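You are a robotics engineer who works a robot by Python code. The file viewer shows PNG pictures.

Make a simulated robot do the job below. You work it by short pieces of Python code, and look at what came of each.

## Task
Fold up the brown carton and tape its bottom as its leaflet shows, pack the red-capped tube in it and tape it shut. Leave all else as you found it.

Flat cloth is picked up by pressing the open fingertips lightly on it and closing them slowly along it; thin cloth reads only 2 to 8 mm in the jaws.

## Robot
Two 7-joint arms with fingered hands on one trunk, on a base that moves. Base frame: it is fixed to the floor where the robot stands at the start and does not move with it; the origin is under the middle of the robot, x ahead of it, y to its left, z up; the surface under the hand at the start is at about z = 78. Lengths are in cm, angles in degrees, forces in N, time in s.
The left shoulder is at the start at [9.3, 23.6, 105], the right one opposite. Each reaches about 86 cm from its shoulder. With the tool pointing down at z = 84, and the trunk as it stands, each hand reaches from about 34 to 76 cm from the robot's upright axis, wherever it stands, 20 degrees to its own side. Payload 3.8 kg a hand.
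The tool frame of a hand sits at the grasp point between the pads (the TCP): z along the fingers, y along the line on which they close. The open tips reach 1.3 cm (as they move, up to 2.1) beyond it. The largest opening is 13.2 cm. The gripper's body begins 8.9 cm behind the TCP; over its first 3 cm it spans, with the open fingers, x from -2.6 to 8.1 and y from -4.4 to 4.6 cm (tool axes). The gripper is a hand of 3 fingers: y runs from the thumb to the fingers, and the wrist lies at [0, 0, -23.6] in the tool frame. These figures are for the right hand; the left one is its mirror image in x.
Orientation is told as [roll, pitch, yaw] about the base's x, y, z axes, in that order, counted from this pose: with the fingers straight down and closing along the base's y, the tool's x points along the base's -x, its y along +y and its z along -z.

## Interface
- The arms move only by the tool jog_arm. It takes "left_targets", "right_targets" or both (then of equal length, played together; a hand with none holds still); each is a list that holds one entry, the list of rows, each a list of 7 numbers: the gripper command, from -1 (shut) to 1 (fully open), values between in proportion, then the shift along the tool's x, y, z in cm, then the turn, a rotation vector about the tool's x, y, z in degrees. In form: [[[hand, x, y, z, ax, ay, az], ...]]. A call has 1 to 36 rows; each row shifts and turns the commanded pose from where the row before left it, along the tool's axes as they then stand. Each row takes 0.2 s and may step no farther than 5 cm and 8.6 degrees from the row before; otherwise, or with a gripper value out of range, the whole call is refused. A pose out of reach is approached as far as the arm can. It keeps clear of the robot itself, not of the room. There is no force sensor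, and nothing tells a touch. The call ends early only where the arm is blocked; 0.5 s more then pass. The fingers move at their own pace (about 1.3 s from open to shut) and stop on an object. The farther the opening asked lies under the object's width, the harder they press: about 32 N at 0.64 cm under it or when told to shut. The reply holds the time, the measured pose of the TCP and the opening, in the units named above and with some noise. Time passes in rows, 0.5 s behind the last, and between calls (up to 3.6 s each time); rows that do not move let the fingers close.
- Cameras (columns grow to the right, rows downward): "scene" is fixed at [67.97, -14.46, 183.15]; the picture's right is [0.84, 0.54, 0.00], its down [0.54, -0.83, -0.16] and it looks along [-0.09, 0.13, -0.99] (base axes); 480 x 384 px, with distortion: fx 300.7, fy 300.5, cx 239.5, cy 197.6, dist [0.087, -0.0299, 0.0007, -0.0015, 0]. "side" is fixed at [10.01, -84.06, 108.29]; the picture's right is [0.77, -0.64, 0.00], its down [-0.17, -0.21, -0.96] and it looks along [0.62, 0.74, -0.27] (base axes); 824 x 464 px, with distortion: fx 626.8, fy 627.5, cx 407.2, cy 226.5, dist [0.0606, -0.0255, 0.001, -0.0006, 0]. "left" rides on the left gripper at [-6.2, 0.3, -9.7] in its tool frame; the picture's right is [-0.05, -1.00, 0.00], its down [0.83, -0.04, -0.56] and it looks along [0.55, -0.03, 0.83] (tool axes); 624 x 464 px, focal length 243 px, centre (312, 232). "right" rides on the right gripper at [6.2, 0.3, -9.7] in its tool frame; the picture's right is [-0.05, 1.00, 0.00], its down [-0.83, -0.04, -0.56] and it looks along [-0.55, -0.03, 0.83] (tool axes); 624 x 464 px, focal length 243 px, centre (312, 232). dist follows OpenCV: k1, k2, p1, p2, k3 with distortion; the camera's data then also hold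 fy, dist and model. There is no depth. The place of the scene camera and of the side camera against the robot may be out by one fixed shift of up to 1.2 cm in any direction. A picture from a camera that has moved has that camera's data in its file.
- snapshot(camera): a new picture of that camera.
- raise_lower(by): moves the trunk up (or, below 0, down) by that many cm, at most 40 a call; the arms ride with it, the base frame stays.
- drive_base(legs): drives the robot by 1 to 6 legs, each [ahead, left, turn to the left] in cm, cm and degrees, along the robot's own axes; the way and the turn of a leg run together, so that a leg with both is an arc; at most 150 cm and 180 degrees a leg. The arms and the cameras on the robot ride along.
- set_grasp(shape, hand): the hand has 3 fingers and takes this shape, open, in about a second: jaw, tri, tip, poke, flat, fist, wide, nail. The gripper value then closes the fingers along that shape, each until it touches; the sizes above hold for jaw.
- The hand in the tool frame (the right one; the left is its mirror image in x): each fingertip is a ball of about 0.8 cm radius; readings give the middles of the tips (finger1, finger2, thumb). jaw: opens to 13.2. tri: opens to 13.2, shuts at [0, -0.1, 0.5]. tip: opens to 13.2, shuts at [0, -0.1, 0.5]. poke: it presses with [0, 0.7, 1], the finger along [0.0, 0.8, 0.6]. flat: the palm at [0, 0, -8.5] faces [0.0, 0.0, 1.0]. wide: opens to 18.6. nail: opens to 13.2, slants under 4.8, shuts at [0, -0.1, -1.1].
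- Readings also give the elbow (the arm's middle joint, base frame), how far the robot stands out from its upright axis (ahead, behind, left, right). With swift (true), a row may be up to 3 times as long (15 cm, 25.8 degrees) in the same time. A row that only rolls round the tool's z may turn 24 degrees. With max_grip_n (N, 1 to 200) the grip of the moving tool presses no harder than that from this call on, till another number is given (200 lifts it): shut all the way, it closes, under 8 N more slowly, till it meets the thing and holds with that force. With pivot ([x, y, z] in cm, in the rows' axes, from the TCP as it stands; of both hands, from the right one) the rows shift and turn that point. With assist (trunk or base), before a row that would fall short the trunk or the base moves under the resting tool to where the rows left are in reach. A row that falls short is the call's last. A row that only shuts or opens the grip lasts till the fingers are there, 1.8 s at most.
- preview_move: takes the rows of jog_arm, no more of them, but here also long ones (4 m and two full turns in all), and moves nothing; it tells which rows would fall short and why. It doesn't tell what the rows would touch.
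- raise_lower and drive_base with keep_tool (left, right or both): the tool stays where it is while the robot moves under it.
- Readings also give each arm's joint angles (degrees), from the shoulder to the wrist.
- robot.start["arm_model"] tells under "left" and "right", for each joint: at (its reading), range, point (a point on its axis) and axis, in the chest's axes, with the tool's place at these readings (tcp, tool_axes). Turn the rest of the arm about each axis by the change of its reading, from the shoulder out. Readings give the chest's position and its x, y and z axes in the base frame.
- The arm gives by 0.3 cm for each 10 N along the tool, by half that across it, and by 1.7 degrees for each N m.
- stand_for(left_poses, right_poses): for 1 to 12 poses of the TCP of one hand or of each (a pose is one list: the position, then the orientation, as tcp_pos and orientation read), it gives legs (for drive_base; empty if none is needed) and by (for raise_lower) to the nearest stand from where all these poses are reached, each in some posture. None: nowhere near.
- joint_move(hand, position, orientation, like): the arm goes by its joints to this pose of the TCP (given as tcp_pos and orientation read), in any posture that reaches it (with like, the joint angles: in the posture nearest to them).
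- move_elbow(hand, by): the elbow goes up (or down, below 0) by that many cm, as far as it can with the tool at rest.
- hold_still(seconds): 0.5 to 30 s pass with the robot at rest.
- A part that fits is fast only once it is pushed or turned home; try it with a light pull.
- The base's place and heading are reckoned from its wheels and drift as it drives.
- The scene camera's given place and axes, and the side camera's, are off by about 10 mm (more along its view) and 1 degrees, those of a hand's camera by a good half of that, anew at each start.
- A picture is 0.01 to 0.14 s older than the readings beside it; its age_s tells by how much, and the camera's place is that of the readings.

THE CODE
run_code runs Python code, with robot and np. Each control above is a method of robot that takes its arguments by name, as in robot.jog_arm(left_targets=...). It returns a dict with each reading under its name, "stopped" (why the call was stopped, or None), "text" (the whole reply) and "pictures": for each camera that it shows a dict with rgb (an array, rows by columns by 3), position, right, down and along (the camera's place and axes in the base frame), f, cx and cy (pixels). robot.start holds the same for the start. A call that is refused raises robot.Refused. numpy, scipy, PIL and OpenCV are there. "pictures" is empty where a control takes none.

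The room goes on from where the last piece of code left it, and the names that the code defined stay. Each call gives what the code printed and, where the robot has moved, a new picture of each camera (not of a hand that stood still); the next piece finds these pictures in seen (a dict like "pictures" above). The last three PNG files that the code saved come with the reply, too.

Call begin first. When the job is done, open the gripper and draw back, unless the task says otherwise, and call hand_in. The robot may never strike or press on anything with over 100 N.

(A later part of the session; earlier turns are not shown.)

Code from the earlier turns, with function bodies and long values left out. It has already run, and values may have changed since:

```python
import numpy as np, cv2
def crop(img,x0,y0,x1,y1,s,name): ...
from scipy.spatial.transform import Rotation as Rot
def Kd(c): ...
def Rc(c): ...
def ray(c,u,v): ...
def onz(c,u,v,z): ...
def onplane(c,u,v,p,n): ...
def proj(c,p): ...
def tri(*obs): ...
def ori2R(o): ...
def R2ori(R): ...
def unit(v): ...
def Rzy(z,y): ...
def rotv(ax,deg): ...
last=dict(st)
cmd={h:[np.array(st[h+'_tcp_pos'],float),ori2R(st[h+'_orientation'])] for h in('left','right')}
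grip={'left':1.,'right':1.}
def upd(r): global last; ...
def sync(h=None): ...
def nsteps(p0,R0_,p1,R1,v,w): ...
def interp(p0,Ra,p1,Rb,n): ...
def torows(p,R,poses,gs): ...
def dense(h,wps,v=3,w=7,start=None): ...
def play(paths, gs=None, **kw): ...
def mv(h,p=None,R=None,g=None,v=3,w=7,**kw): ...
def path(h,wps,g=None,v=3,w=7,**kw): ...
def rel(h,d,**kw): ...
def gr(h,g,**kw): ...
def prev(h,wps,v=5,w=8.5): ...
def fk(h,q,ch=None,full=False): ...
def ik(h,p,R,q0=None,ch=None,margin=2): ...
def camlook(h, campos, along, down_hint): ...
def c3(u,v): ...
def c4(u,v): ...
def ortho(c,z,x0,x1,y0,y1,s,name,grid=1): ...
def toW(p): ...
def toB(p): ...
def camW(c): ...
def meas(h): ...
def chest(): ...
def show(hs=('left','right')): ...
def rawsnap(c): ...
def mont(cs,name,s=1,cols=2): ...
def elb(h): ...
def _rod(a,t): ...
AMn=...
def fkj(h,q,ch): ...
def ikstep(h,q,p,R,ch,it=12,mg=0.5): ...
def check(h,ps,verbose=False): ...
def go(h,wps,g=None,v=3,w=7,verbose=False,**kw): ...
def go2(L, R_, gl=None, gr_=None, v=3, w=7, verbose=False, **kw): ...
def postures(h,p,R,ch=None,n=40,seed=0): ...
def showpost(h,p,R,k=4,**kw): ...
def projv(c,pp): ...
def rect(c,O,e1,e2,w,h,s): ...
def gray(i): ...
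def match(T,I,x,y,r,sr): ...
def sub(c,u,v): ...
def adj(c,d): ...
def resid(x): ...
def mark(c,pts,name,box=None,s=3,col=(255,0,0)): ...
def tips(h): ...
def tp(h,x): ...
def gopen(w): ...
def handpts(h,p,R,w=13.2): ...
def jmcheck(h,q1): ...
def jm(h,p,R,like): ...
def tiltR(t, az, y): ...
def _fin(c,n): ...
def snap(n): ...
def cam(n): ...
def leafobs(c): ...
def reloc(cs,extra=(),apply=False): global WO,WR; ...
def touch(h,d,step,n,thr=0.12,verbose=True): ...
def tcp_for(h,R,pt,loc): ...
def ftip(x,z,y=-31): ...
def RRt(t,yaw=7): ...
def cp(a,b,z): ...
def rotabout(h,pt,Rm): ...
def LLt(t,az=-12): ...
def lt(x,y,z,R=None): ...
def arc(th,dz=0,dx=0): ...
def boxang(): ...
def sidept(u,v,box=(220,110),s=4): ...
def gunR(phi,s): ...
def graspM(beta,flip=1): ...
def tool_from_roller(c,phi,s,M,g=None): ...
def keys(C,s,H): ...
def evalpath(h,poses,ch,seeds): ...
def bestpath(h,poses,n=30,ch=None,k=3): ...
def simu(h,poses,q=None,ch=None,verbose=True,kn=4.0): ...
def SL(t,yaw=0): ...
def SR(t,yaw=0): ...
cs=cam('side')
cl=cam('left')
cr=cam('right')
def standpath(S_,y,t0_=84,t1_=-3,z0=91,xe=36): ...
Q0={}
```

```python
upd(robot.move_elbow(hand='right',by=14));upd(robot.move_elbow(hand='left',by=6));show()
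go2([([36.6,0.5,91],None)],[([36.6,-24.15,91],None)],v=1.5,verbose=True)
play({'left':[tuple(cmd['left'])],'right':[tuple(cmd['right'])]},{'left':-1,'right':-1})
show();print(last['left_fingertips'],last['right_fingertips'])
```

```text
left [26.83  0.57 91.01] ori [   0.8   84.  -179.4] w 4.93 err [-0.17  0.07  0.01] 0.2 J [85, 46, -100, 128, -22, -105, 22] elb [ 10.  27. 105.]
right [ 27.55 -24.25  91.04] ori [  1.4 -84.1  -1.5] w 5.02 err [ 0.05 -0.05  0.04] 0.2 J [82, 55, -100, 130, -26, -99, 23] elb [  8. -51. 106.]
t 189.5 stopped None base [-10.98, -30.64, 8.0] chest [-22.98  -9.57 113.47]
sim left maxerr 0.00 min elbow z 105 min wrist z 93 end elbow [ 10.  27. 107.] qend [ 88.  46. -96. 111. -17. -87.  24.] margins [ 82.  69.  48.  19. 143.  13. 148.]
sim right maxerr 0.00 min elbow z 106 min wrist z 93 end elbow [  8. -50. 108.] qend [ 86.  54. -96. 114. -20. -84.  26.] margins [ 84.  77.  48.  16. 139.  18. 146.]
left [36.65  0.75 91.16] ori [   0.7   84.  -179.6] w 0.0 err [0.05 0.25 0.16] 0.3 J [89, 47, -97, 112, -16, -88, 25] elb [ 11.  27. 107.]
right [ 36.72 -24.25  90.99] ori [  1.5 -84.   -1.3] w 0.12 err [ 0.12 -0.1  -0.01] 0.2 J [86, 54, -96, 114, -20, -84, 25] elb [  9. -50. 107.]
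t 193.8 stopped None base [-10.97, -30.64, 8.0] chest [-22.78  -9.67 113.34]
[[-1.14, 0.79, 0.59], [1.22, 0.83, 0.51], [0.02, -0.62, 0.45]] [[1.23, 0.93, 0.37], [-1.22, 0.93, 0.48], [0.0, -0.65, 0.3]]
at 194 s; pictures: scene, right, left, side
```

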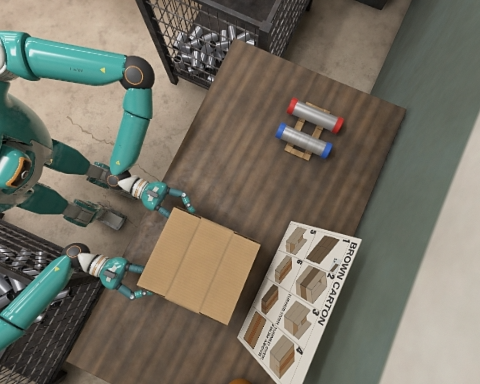

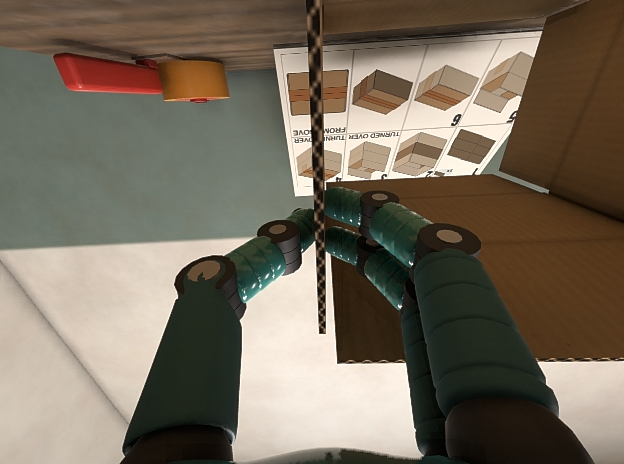

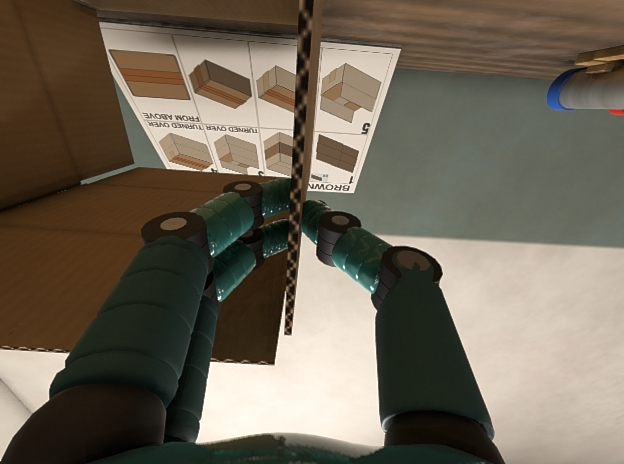

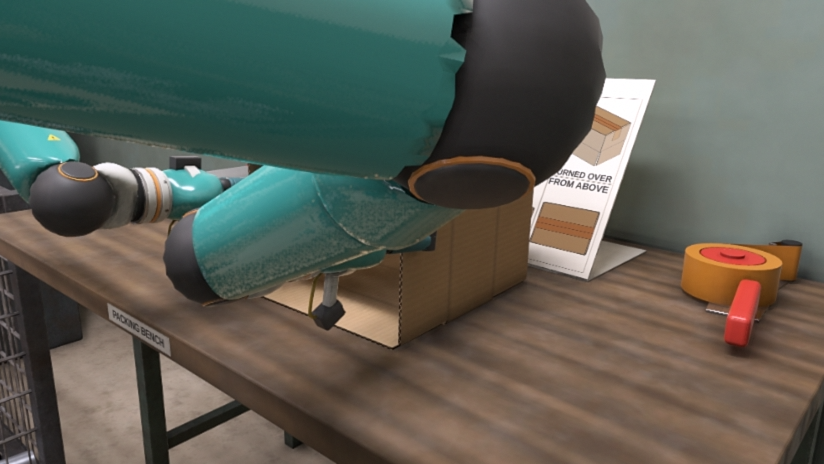

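```python
def both(x,z,t,yl=0.5,yr=-24.15): return ([x,yl,z],SL(t)),([x,yr,z],SR(t))
W_=[both(36.6,94,84),both(37,98,78),both(37,104.5,58)]
go2([w[0] for w in W_],[w[1] for w in W_],v=1.5,w=3);s1=snap('side')
W_=[both(36.5,108,30),both(36,106,-3)]
go2([w[0] for w in W_],[w[1] for w in W_],v=1.5,w=3,verbose=True);show()
mont([s1],'a.png',1,1)
```

```text
sim left maxerr 0.00 min elbow z 121 min wrist z 118 end elbow [ 13.  17. 123.] qend [ 120.   37.  -76.   49.  102. -103.  -50.] margins [ 50.  60.  68.  29.  62.  12. 122.]
sim right maxerr 0.00 min elbow z 122 min wrist z 118 end elbow [ 12. -39. 124.] qend [ 121.   44.  -80.   54.  105. -102.  -53.] margins [ 49.  67.  65.  26.  59.  13. 119.]
left [ 35.99   0.46 106.14] ori [ -0.1  -2.9 179.9] w 0.0 err [-0.01 -0.04  0.14] 0.2 J [119, 36, -74, 48, 100, -104, -51] elb [ 13.  16. 123.]
right [ 36.17 -24.26 105.98] ori [ 0.1  3.1 -0.3] w 0.11 err [ 0.17 -0.11 -0.02] 0.3 J [120, 43, -80, 52, 105, -102, -53] elb [ 12. -39. 124.]
t 201.4 stopped None base [-10.97, -30.64, 8.0] chest [-23.02  -9.53 113.54]
at 201 s; pictures: scene, right, left, side, a.png
```

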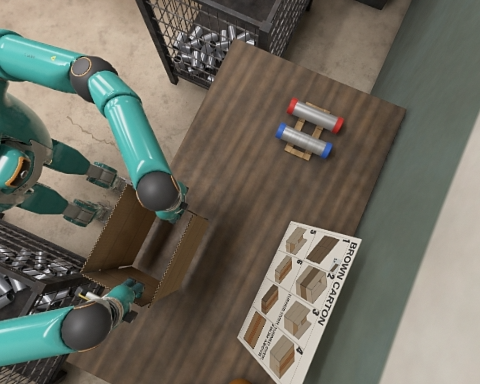

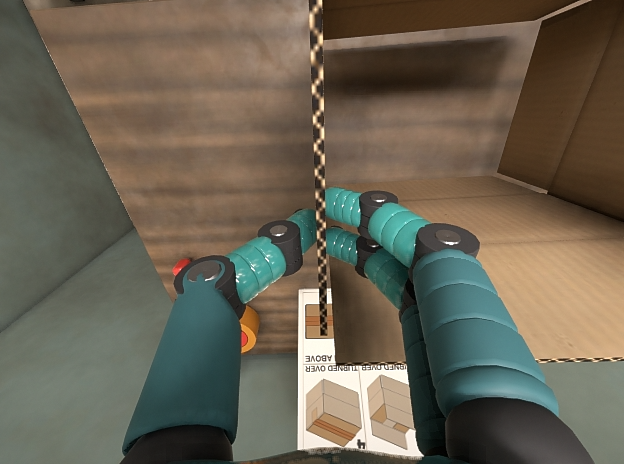

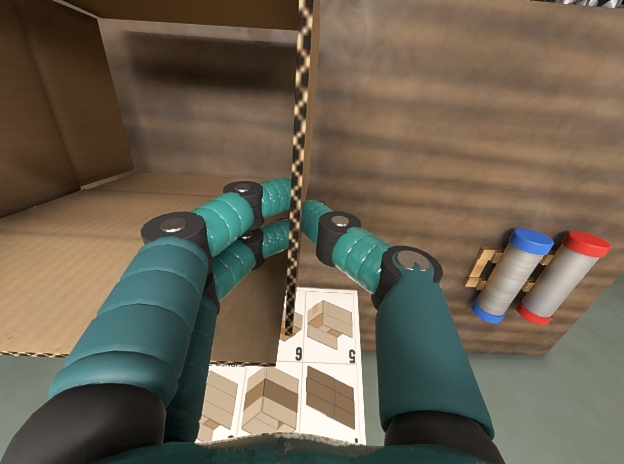

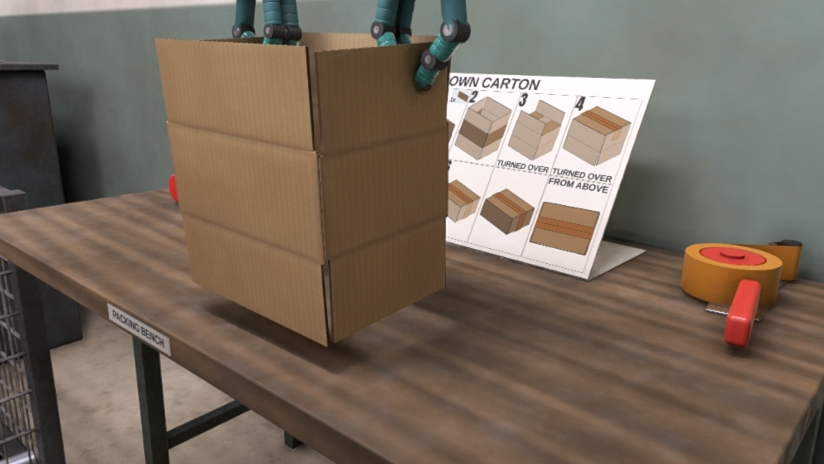

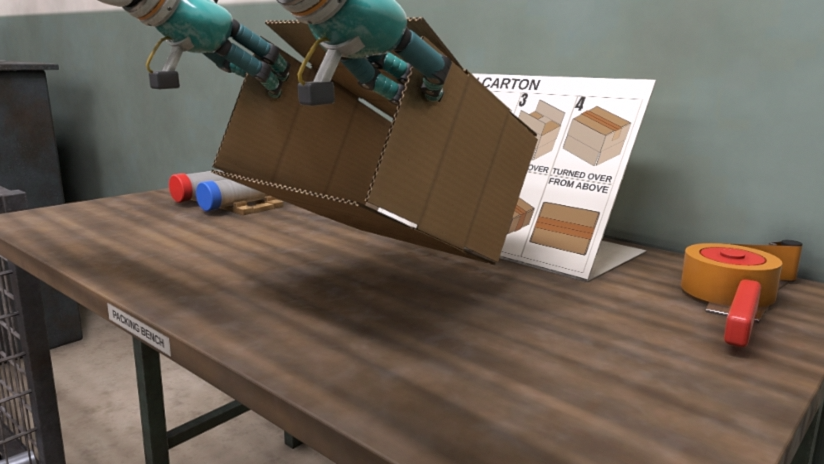

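```python
def drive(legs,**kw):
    # keeps the commanded poses consistent: they ride with the base unless keep_tool
    r=upd(robot.drive_base(legs=legs,**kw))
    if r['stopped']: print('STOPPED',r['stopped'])
    sync();return r
drive([[10,0,0]]);show()
d=cmd['left'][0][0]
W_=[(([cmd[h][0][0]-0.5,cmd[h][0][1],103],S_(-5.5)),([cmd[h][0][0]-0.5,cmd[h][0][1],101.9],S_(-5.5))) for h,S_ in(('left',SL),('right',SR))]
go2(W_[0],W_[1],v=0.8,w=1.5,verbose=True);show()
```

```text
left [ 45.88   0.62 106.26] ori [ -0.1  -2.7 179.9] w 0.0 err [0. 0. 0.] 0.0 J [119, 36, -74, 48, 100, -104, -51] elb [ 23.  16. 123.]
right [ 46.07 -24.29 105.98] ori [-0.2  2.9 -0.3] w 0.11 err [0. 0. 0.] 0.0 J [120, 43, -80, 52, 105, -102, -53] elb [ 22. -39. 124.]
t 203.2 stopped None base [-1.16, -29.45, 7.5] chest [-12.92  -9.53 113.57]
sim left maxerr 0.01 min elbow z 121 min wrist z 125 end elbow [ 23.  17. 121.] qend [ 116.   37.  -77.   51.  103. -101.  -50.] margins [ 51.  59.  70.  47.  61.  11. 122.]
sim right maxerr 0.00 min elbow z 122 min wrist z 125 end elbow [ 22. -40. 122.] qend [117.  43. -83.  55. 107. -99. -53.] margins [ 50.  66.  64.  51.  57.  13. 119.]
left [ 45.49   0.64 101.62] ori [ -0.1  -5.6 179.8] w 0.0 err [ 0.11  0.02 -0.28] 0.3 J [115, 36, -73, 50, 100, -103, -50] elb [ 23.  17. 121.]
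right [ 45.55 -24.04 102.1 ] ori [0.1 5.3 0.3] w 0.12 err [-0.02  0.25  0.2 ] 0.4 J [116, 43, -79, 55, 104, -100, -52] elb [ 23. -40. 122.]
t 205.0 stopped None base [-1.14, -29.45, 7.5] chest [-12.96  -9.52 113.6 ]
at 205 s; pictures: scene, right, left, side
```

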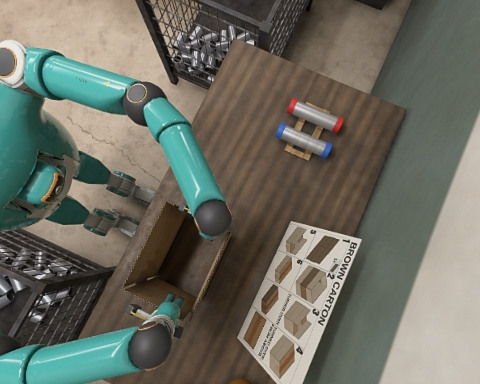

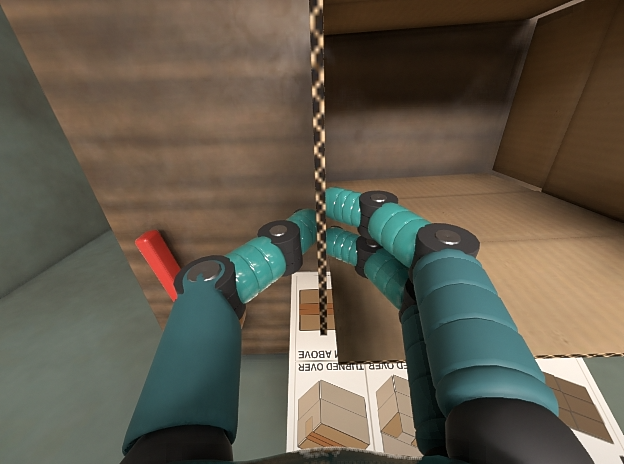

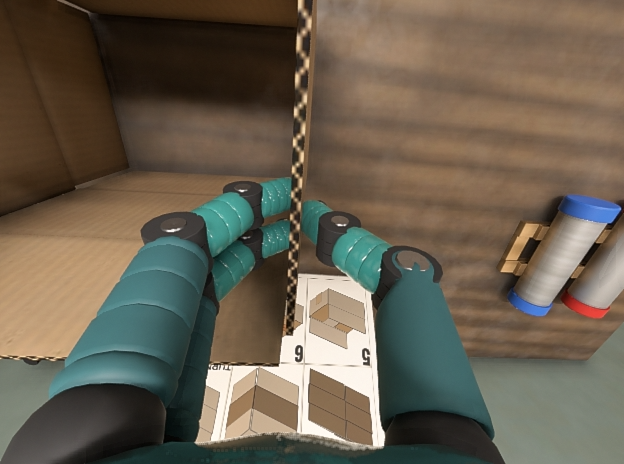

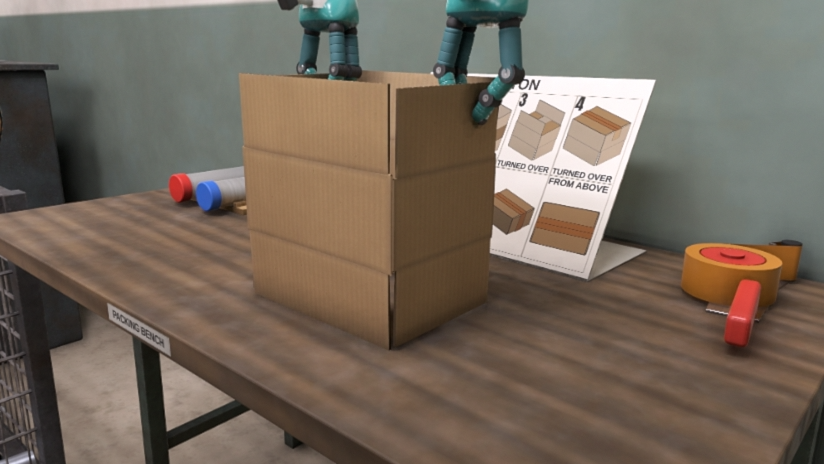

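```python
def grips(l=None,r=None):
    P_={};G={}
    if l is not None: P_['left']=[tuple(cmd['left'])];G['left']=l
    if r is not None: P_['right']=[tuple(cmd['right'])];G['right']=r
    return play(P_,G)
grips(gopen(4),gopen(4))
go2([(cmd['left'][0]+[-1,0,7.5],SL(0))],[(cmd['right'][0]+[-1,0,7.5],SR(0))],v=1.5,verbose=True)
go2([([42,8,112],SL(10))],[([42,-32,112],SR(10))],v=2,verbose=True)
cs=snap('side');sc=snap('scene');cl=snap('left');cr=snap('right')
reloc([cl,cr]);show()
mark(cs,[],'a.png',(220,50,520,360),4);mark(sc,[],'b.png',(100,180,260,330),7)
```

```text
sim left maxerr 0.01 min elbow z 121 min wrist z 127 end elbow [ 22.  19. 125.] qend [ 122.   41.  -74.   57.  102. -104.  -45.] margins [ 48.  60.  73.  50.  62.  11. 124.]
sim right maxerr 0.01 min elbow z 123 min wrist z 127 end elbow [ 21. -41. 126.] qend [ 123.   48.  -80.   60.  106. -102.  -49.] margins [ 47.  67.  67.  54.  58.  13. 120.]
sim left maxerr 0.00 min elbow z 125 min wrist z 134 end elbow [ 18.  29. 126.] qend [122.  60. -72.  82. 100. -99. -40.] margins [ 48.  68.  75.  61.  63.  11. 129.]
sim right maxerr 0.00 min elbow z 126 min wrist z 134 end elbow [ 16. -51. 127.] qend [124.  67. -78.  83. 103. -96. -46.] margins [ 46.  75.  68.  61.  59.  14. 125.]
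reloc n 46 dx,dy,dyaw,dz [-0.07  0.46 -0.33  0.07] res 0.29
left [ 42.09   8.06 111.69] ori [  0.   10.  179.8] w 3.96 err [ 0.09  0.06 -0.31] 0.2 J [119, 59, -68, 81, 98, -101, -40] elb [ 19.  29. 126.]
right [ 41.84 -31.91 111.91] ori [  0.2 -10.   -0.1] w 3.98 err [-0.16  0.09 -0.09] 0.2 J [122, 67, -75, 83, 102, -98, -45] elb [ 16. -51. 127.]
t 210.5 stopped None base [-1.14, -29.45, 7.5] chest [-12.89  -9.59 113.51]
at 211 s; pictures: scene, right, left, side, a.png, b.png
```

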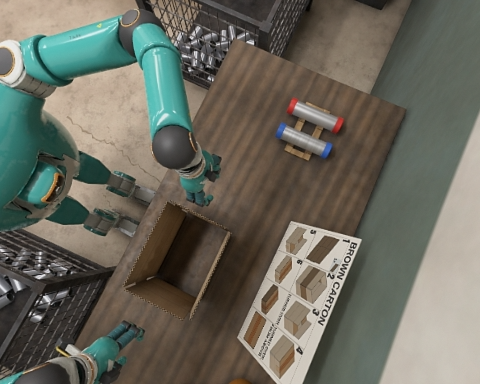

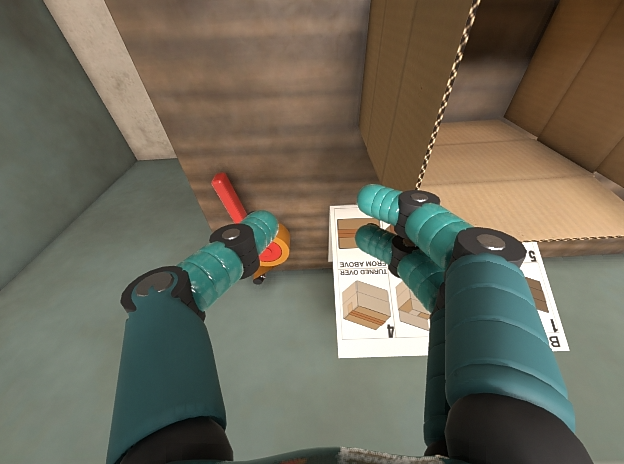

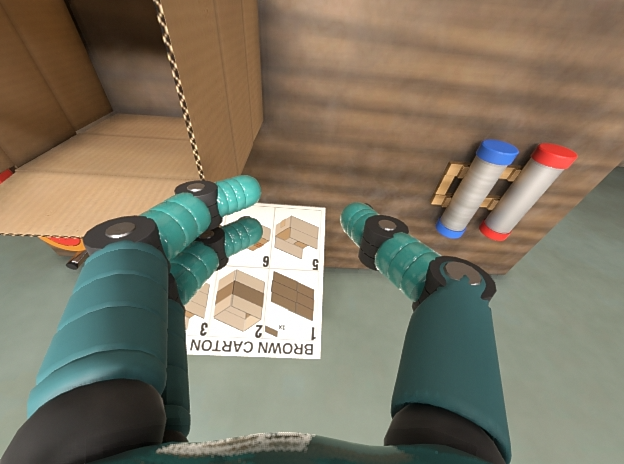

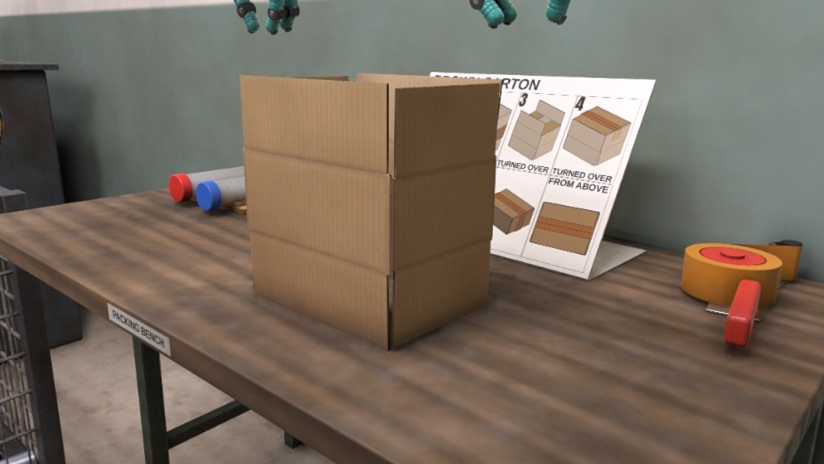

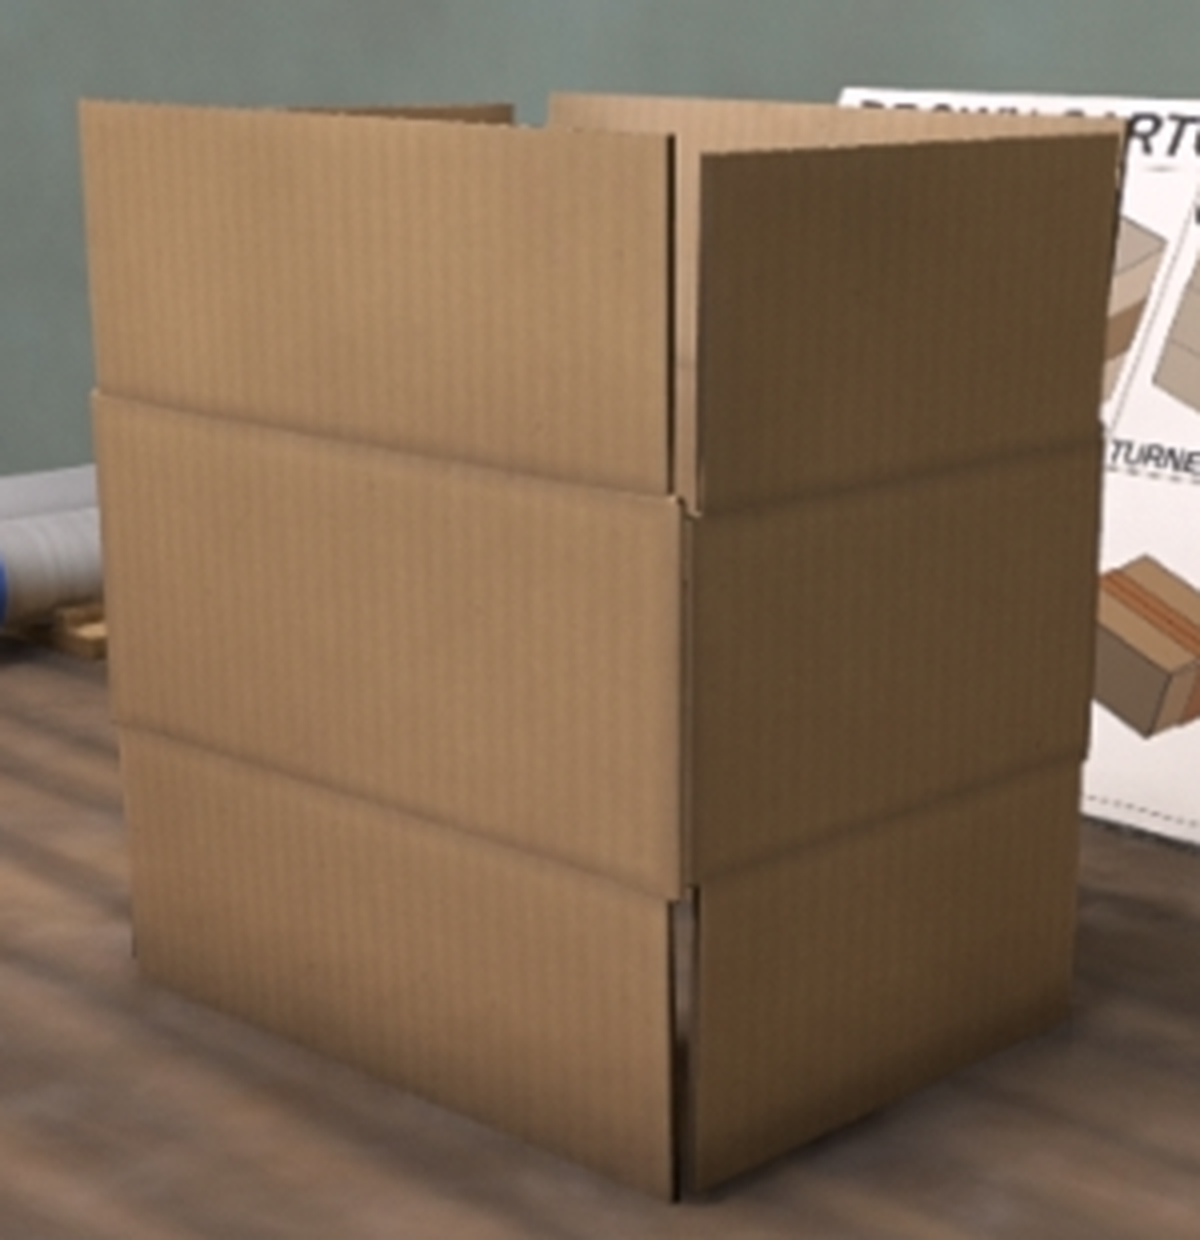

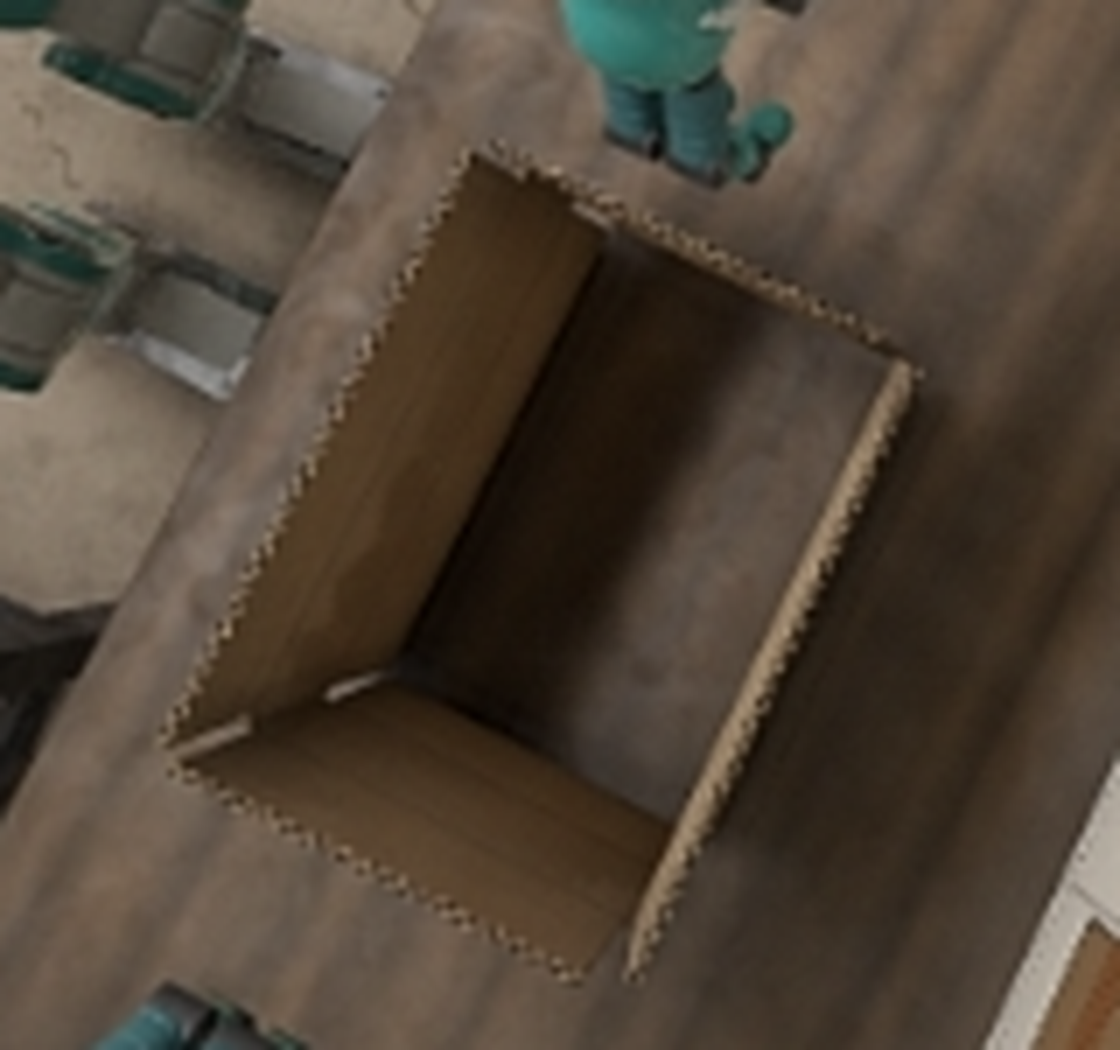

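```python
reloc([cl,cr],apply=True)
def S_(u,v): return (cs,220+u/4-.5,50+v/4-.5)
def C_(u,v): return (sc,100+u/7-.5,180+v/7-.5)
for n,a,b in (('near long L',(82,100),(470,155)),('near long R',(671,134),(165,742)),('right short near',(702,155),(175,775)),('right short far',(1118,134),(582,980)),('left short far',(513,104),(895,350)),('far long L',(552,93),(918,372)),('far long R',(1120,120),(633,980))):
    print(n,tri(S_(*a),C_(*b)))
for n,a in (('long crease R',(678,497)),('long crease L',(93,391)),('low crease R',(678,900)),('low L',(113,722)),('foot R',(675,1200)),('foot L',(135,958))):
    print(n,onplane(cs,*S_(*a)[1:],[32.2,0,0],[1,0,0]))
for n,a in (('short crease near',(698,515)),('far',(1103,430)),('low near',(698,886)),('low far',(1087,757))):
    print(n,onplane(cs,*S_(*a)[1:],[0,-24.5,0],[0,1,0]))
```

```text
reloc n 46 dx,dy,dyaw,dz [-0.07  0.46 -0.33  0.07] res 0.29
near long L (array([ 32.81,   0.52, 105.51]), [0.13, 0.13])
near long R (array([ 32.89, -22.74, 105.57]), [0.13, 0.13])
right short near (array([ 33.46, -23.54, 105.11]), [0.11, 0.11])
right short far (array([ 49.79, -23.97, 105.03]), [0.12, 0.12])
left short far (array([ 50.18,   0.66, 105.04]), [0.24, 0.24])
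far long L (array([ 51.42,   0.19, 105.4 ]), [0.11, 0.11])
far long R (array([ 51.38, -23.06, 105.35]), [0.02, 0.02])
long crease R [ 32.2  -23.8   97.19]
long crease L [32.2   0.28 97.13]
low crease R [ 32.2  -23.8   86.96]
low L [32.2   0.36 86.8 ]
foot R [ 32.2 -23.7  78.7]
foot L [32.2  -0.06 79.08]
short crease near [ 32.15 -24.5   96.86]
far [ 49.17 -24.5   96.86]
low near [ 32.18 -24.5   87.51]
low far [ 49.13 -24.5   87.1 ]
at 211 s; pictures: none, as the robot has not moved
```

```python
for h in('left','right'): upd(robot.set_grasp(shape='flat',hand=h));grip[h]=1.
FL={h:np.array(last[h+'_fingertips'])[:2].mean(0) for h in('left','right')};print(FL)
def flapball(hinge,inw,ang,r,off=0.97):
    a=np.radians(ang);inw=unit(inw);z=np.array([0,0,1.])
    d=np.cos(a)*z+np.sin(a)*inw;n=np.sin(a)*z-np.cos(a)*inw
    return np.array(hinge,float)+r*d+off*n
def foldR(inw,t,lean=0):
    inw=unit(inw);t=np.radians(t);side=np.cross([0,0,1],inw)
    return Rzy(np.sin(t)*inw+[0,0,-np.cos(t)]+np.array([np.tan(np.radians(lean)),0,0]),inw)
HG={'left':(np.array([41.6,0.55,96.7]),np.array([0,-1,0.])),'right':(np.array([41.6,-23.6,96.7]),np.array([0,1,0.]))}
def fp_(h,ang,r,off=0.97,t=17):
    R=foldR(HG[h][1],t);return (tcp_for(h,R,flapball(*HG[h],ang,r,off),FL[h]),R)
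for h in HG:
    simu(h,dense(h,[fp_(h,0,11,3.5),fp_(h,0,7.2,2)]+[fp_(h,a,7.2-a/120) for a in range(0,125,10)]))
go2([fp_('left',0,11,3.5),fp_('left',0,7.2,1.8)],[fp_('right',0,11,3.5),fp_('right',0,7.2,1.8)],v=1.5);show()
```

```text
{'left': array([0.05, 2.33, 1.62]), 'right': array([0.06, 2.17, 1.57])}
sim left maxerr 0.02 min elbow z 116 min wrist z 118 end elbow [ 21.  26. 116.] qend [102.  50. -69.  81. 102. -80. -38.] margins [ 53.  73.  78.  63.  53.  16. 126.]
sim right maxerr 0.02 min elbow z 118 min wrist z 118 end elbow [ 20. -48. 118.] qend [105.  56. -76.  83. 108. -76. -41.] margins [ 51.  79.  71.  61.  49.  19. 122.]
left [ 41.68   5.01 104.64] ori [  16.8   -0.1 -179.9] w 0.0 err [ 0.12 -0.04 -0.13] 0.3 J [107, 59, -64, 79, 108, -91, -44] elb [ 19.  30. 120.]
right [ 41.52 -28.03 104.85] ori [17.   0.1 -0.1] w 0.0 err [-0.13 -0.09  0.08] 0.1 J [110, 65, -71, 80, 113, -88, -48] elb [ 18. -52. 122.]
t 214.0 stopped None base [-1.14, -29.45, 7.5] chest [-12.96  -9.99 113.69]
at 214 s; pictures: scene, right, left, side
```

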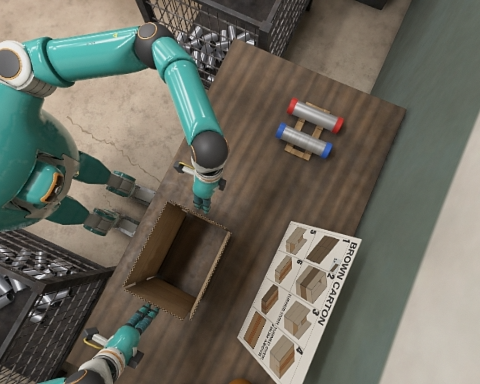

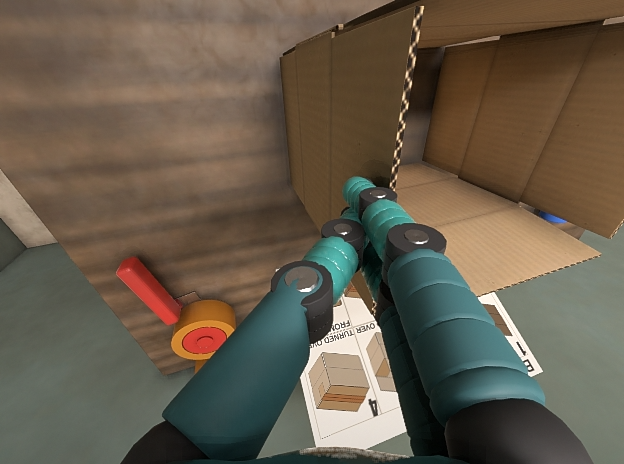

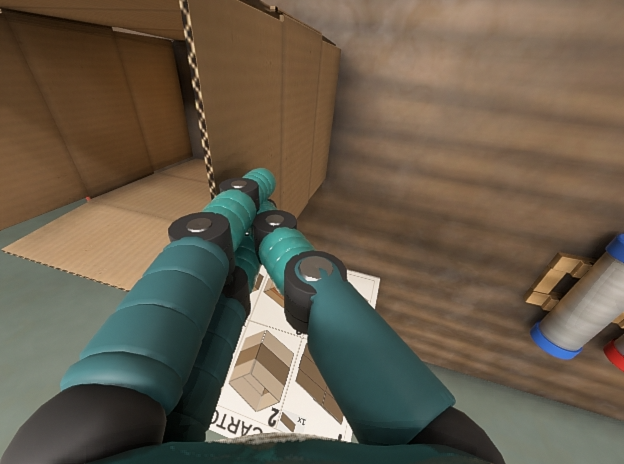

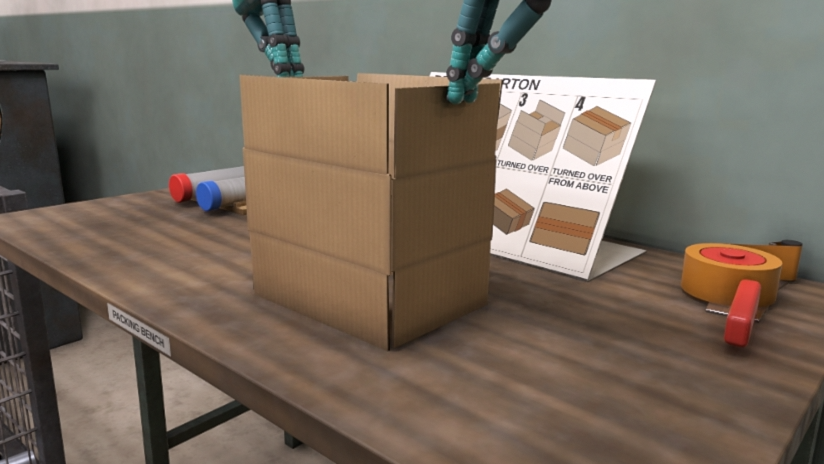

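```python
for h in HG: HG[h][0][0]=43.6
angs=list(range(0,91,10))
go2([fp_('left',0,7.2,1.8)]+[fp_('left',a,7.2-a/120) for a in angs[:5]],[fp_('right',0,7.2,1.8)]+[fp_('right',a,7.2-a/120) for a in angs[:5]],v=0.7)
s1=snap('side');r1=snap('right')
go2([fp_('left',a,7.2-a/120) for a in angs[5:]],[fp_('right',a,7.2-a/120) for a in angs[5:]],v=0.7);show()
mont([s1,r1],'a.png')
```

```text
left [43.63 -3.22 98.61] ori [  17.     0.  -179.9] w 0.0 err [ 0.07 -0.02  0.07] 0.1 J [106, 47, -68, 73, 104, -84, -41] elb [ 22.  24. 117.]
right [ 43.63 -19.51  98.65] ori [17.4 -0.1 -0.1] w 0.0 err [-0.03  0.18  0.11] 0.4 J [109, 53, -76, 76, 110, -80, -44] elb [ 21. -46. 120.]
t 219.6 stopped None base [-1.14, -29.45, 7.5] chest [-12.92  -9.92 113.55]
at 220 s; pictures: scene, right, left, side, a.png
```

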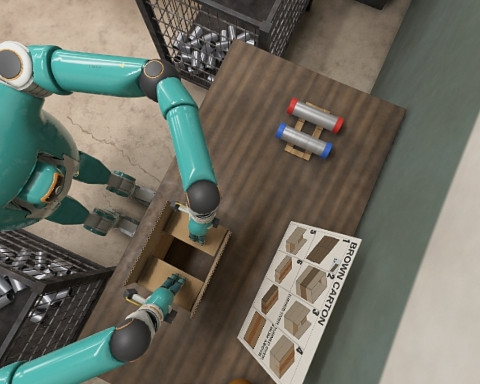

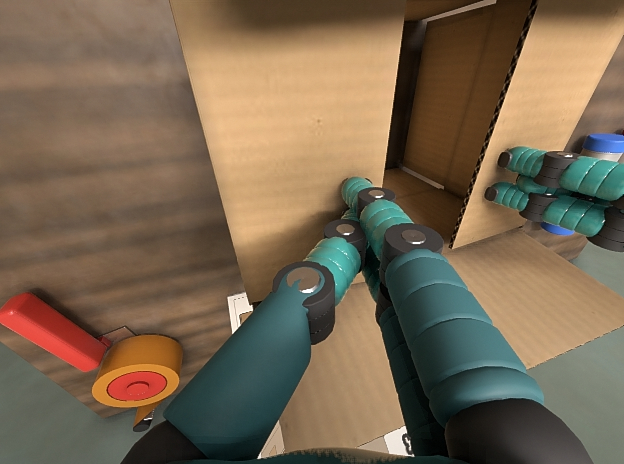

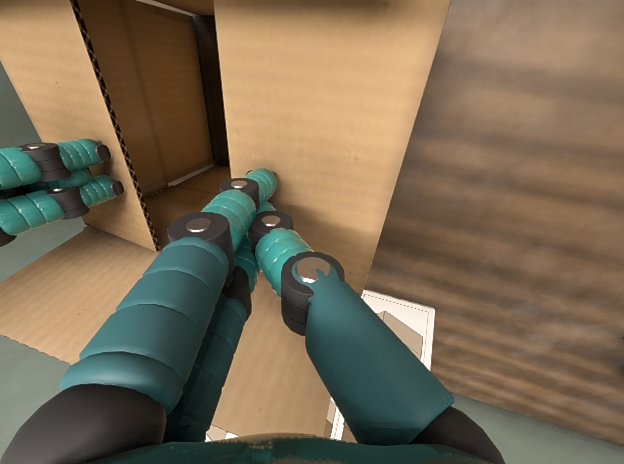

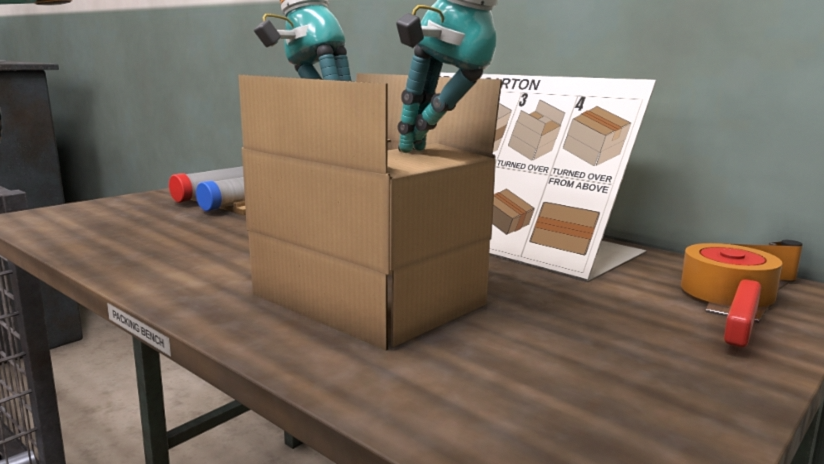

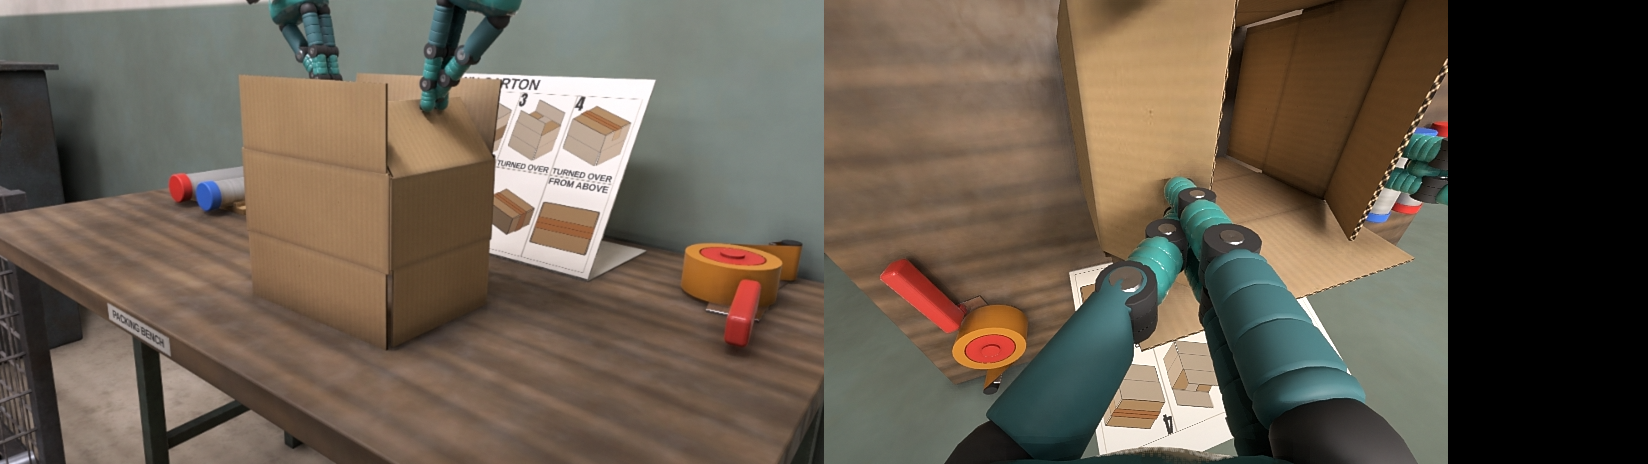

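```python
def foldseq(angs,t=17,r=None,**kw):
    return go2([fp_('left',a,r or 7.2-a/120,t=t) for a in angs],[fp_('right',a,r or 7.2-a/120,t=t) for a in angs],**kw)
foldseq([100,110,118],t=13,v=0.6);r1=snap('right');s1=snap('side');show()
robot.hold_still(seconds=1.5)
foldseq([105,90,75,60],t=15,r=6.4,v=0.8)
mont([s1,r1],'a.png')
```

```text
left [43.5  -2.97 95.71] ori [ 13.2   0.1 179.9] w 0.0 err [-0.06 -0.21  0.02] 0.2 J [105, 45, -70, 73, 101, -84, -40] elb [ 22.  23. 116.]
right [ 43.64 -19.8   95.87] ori [13.4 -0.1 -0.1] w 0.0 err [-0.02  0.32  0.19] 0.4 J [108, 51, -78, 76, 107, -80, -42] elb [ 22. -46. 119.]
t 221.4 stopped None base [-1.14, -29.45, 7.5] chest [-12.93  -9.93 113.55]
at 226 s; pictures: scene, right, left, side, a.png
```

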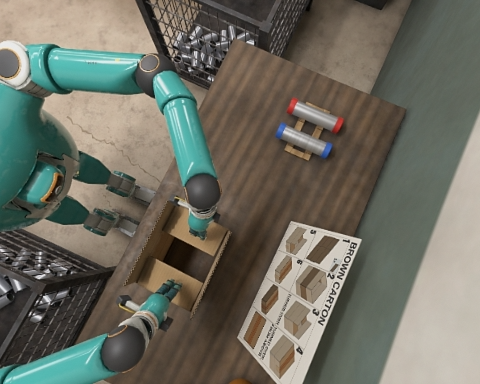

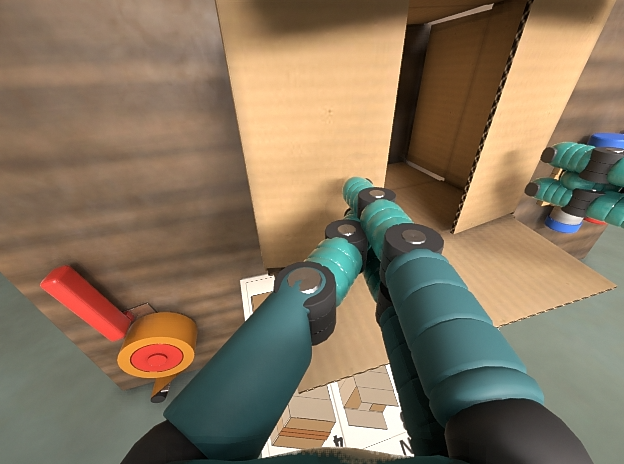

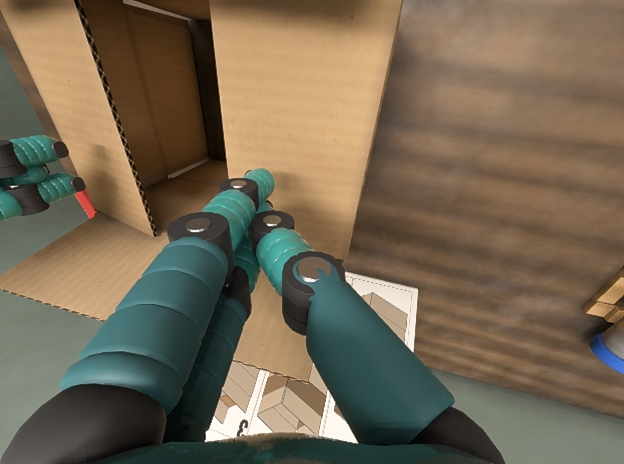

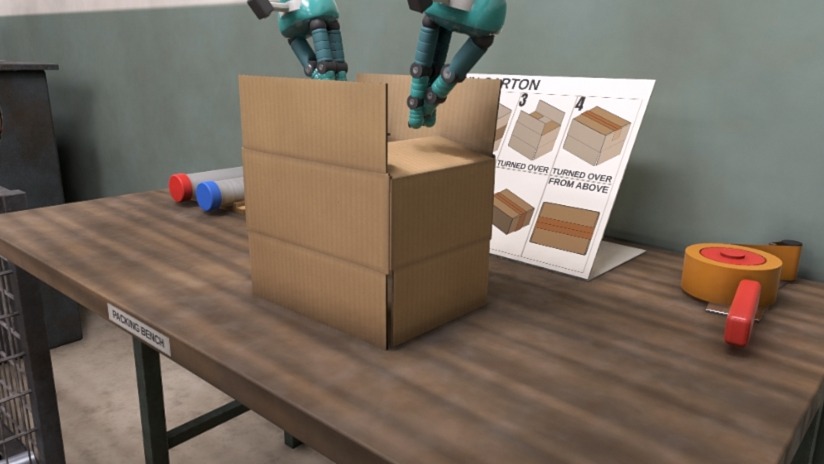

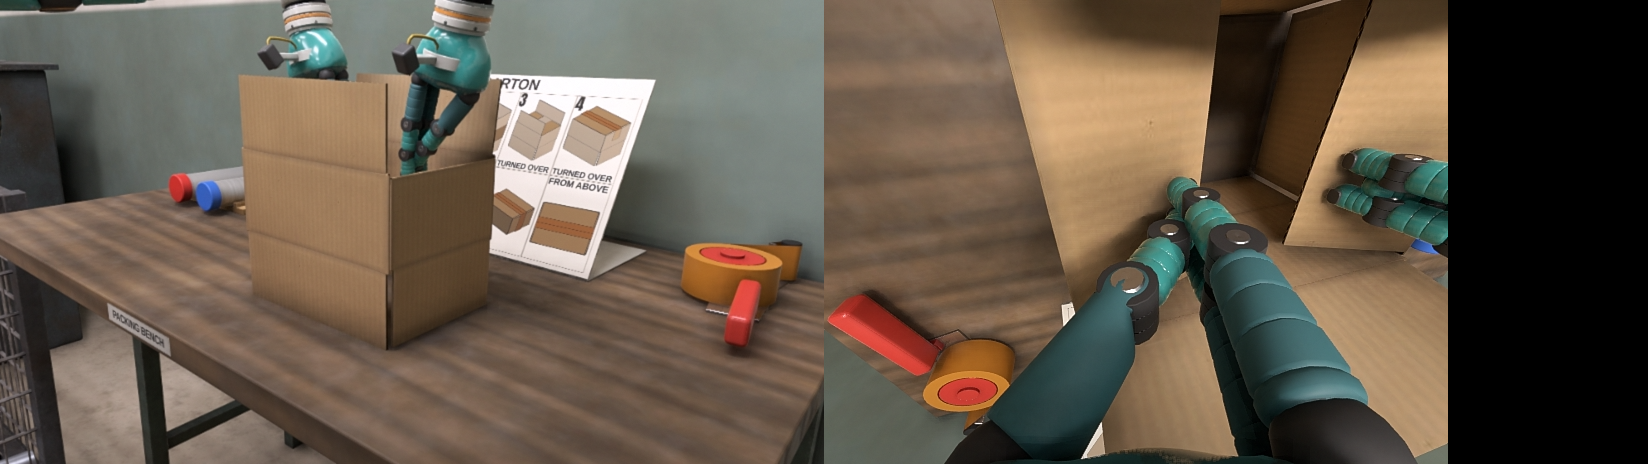

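```python
cs=cam('side');cl=cam('left');cr=cam('right')
a=onplane(cr,454,233,[50,0,0],[1,0,0]);b=onplane(cl,156,236,[50,0,0],[1,0,0]);print('left flap far tip',a,'right flap far tip',b)
print(onplane(cr,514,213,[50,0,0],[1,0,0]),onplane(cs,493,156,[50,0,0],[1,0,0]),onplane(cs,432,137.5,[50,0,0],[1,0,0]))
mark(cs,[[50,-23.6,96.8],[50,-15.3,96.8],[50,-15.3,97.8]],'a.png',(370,110,510,190),8)
```

```text
left flap far tip [50.   -6.85 97.07] right flap far tip [ 50.   -15.44  98.18]
[50.    1.13 96.1 ] [ 50.   -23.63  96.78] [ 50.   -14.39  98.04]
at 226 s; pictures: a.png
```

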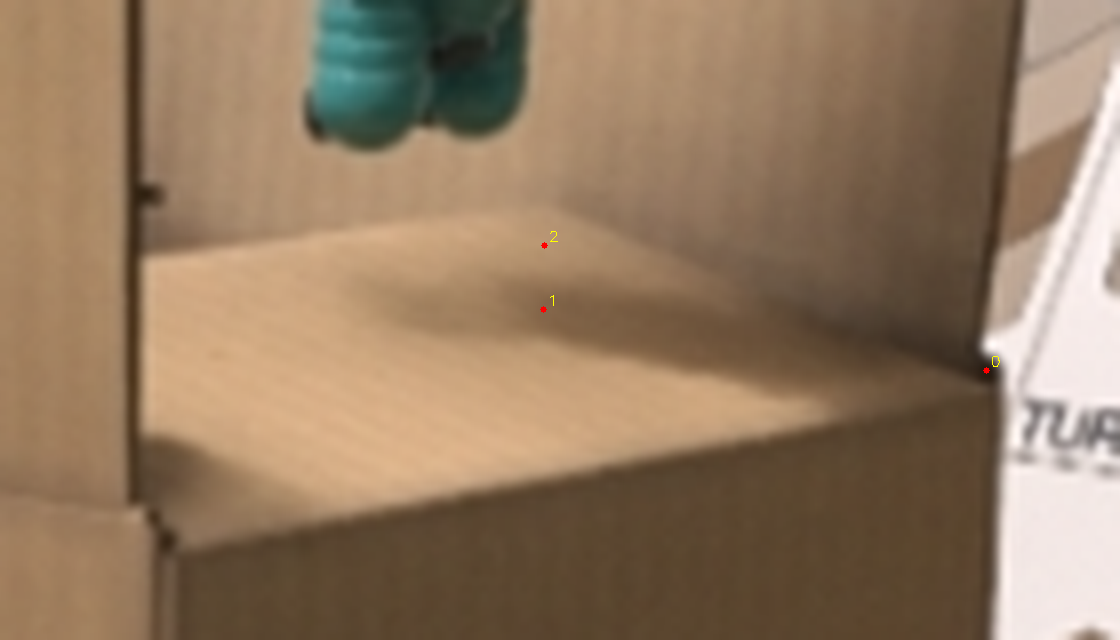

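```python
foldseq([80,95,110],t=12,r=6.5,v=0.8);foldseq([120,127,133],t=8,r=6.3,v=0.5);show()
robot.hold_still(seconds=1.5)
foldseq([120,105,90,75,60],t=13,r=6.4,v=0.8)
cs=snap('side');mark(cs,[[50,-23.6,96.8],[50,-15.3,96.8],[50,-15.3,97.8]],'a.png',(370,110,510,190),8)
```

```text
left [43.67 -2.36 94.39] ori [  8.1   0.  179.9] w 0.0 err [ 0.11 -0.17 -0.  ] 0.1 J [105, 43, -72, 71, 98, -86, -40] elb [ 23.  22. 117.]
right [ 43.37 -20.55  94.64] ori [8.3 0.  0.2] w 0.0 err [-0.29  0.14  0.27] 0.4 J [108, 49, -79, 75, 103, -82, -42] elb [ 22. -45. 118.]
t 229.7 stopped None base [-1.14, -29.45, 7.5] chest [-12.97 -10.07 113.7 ]
at 234 s; pictures: scene, side, a.png
```

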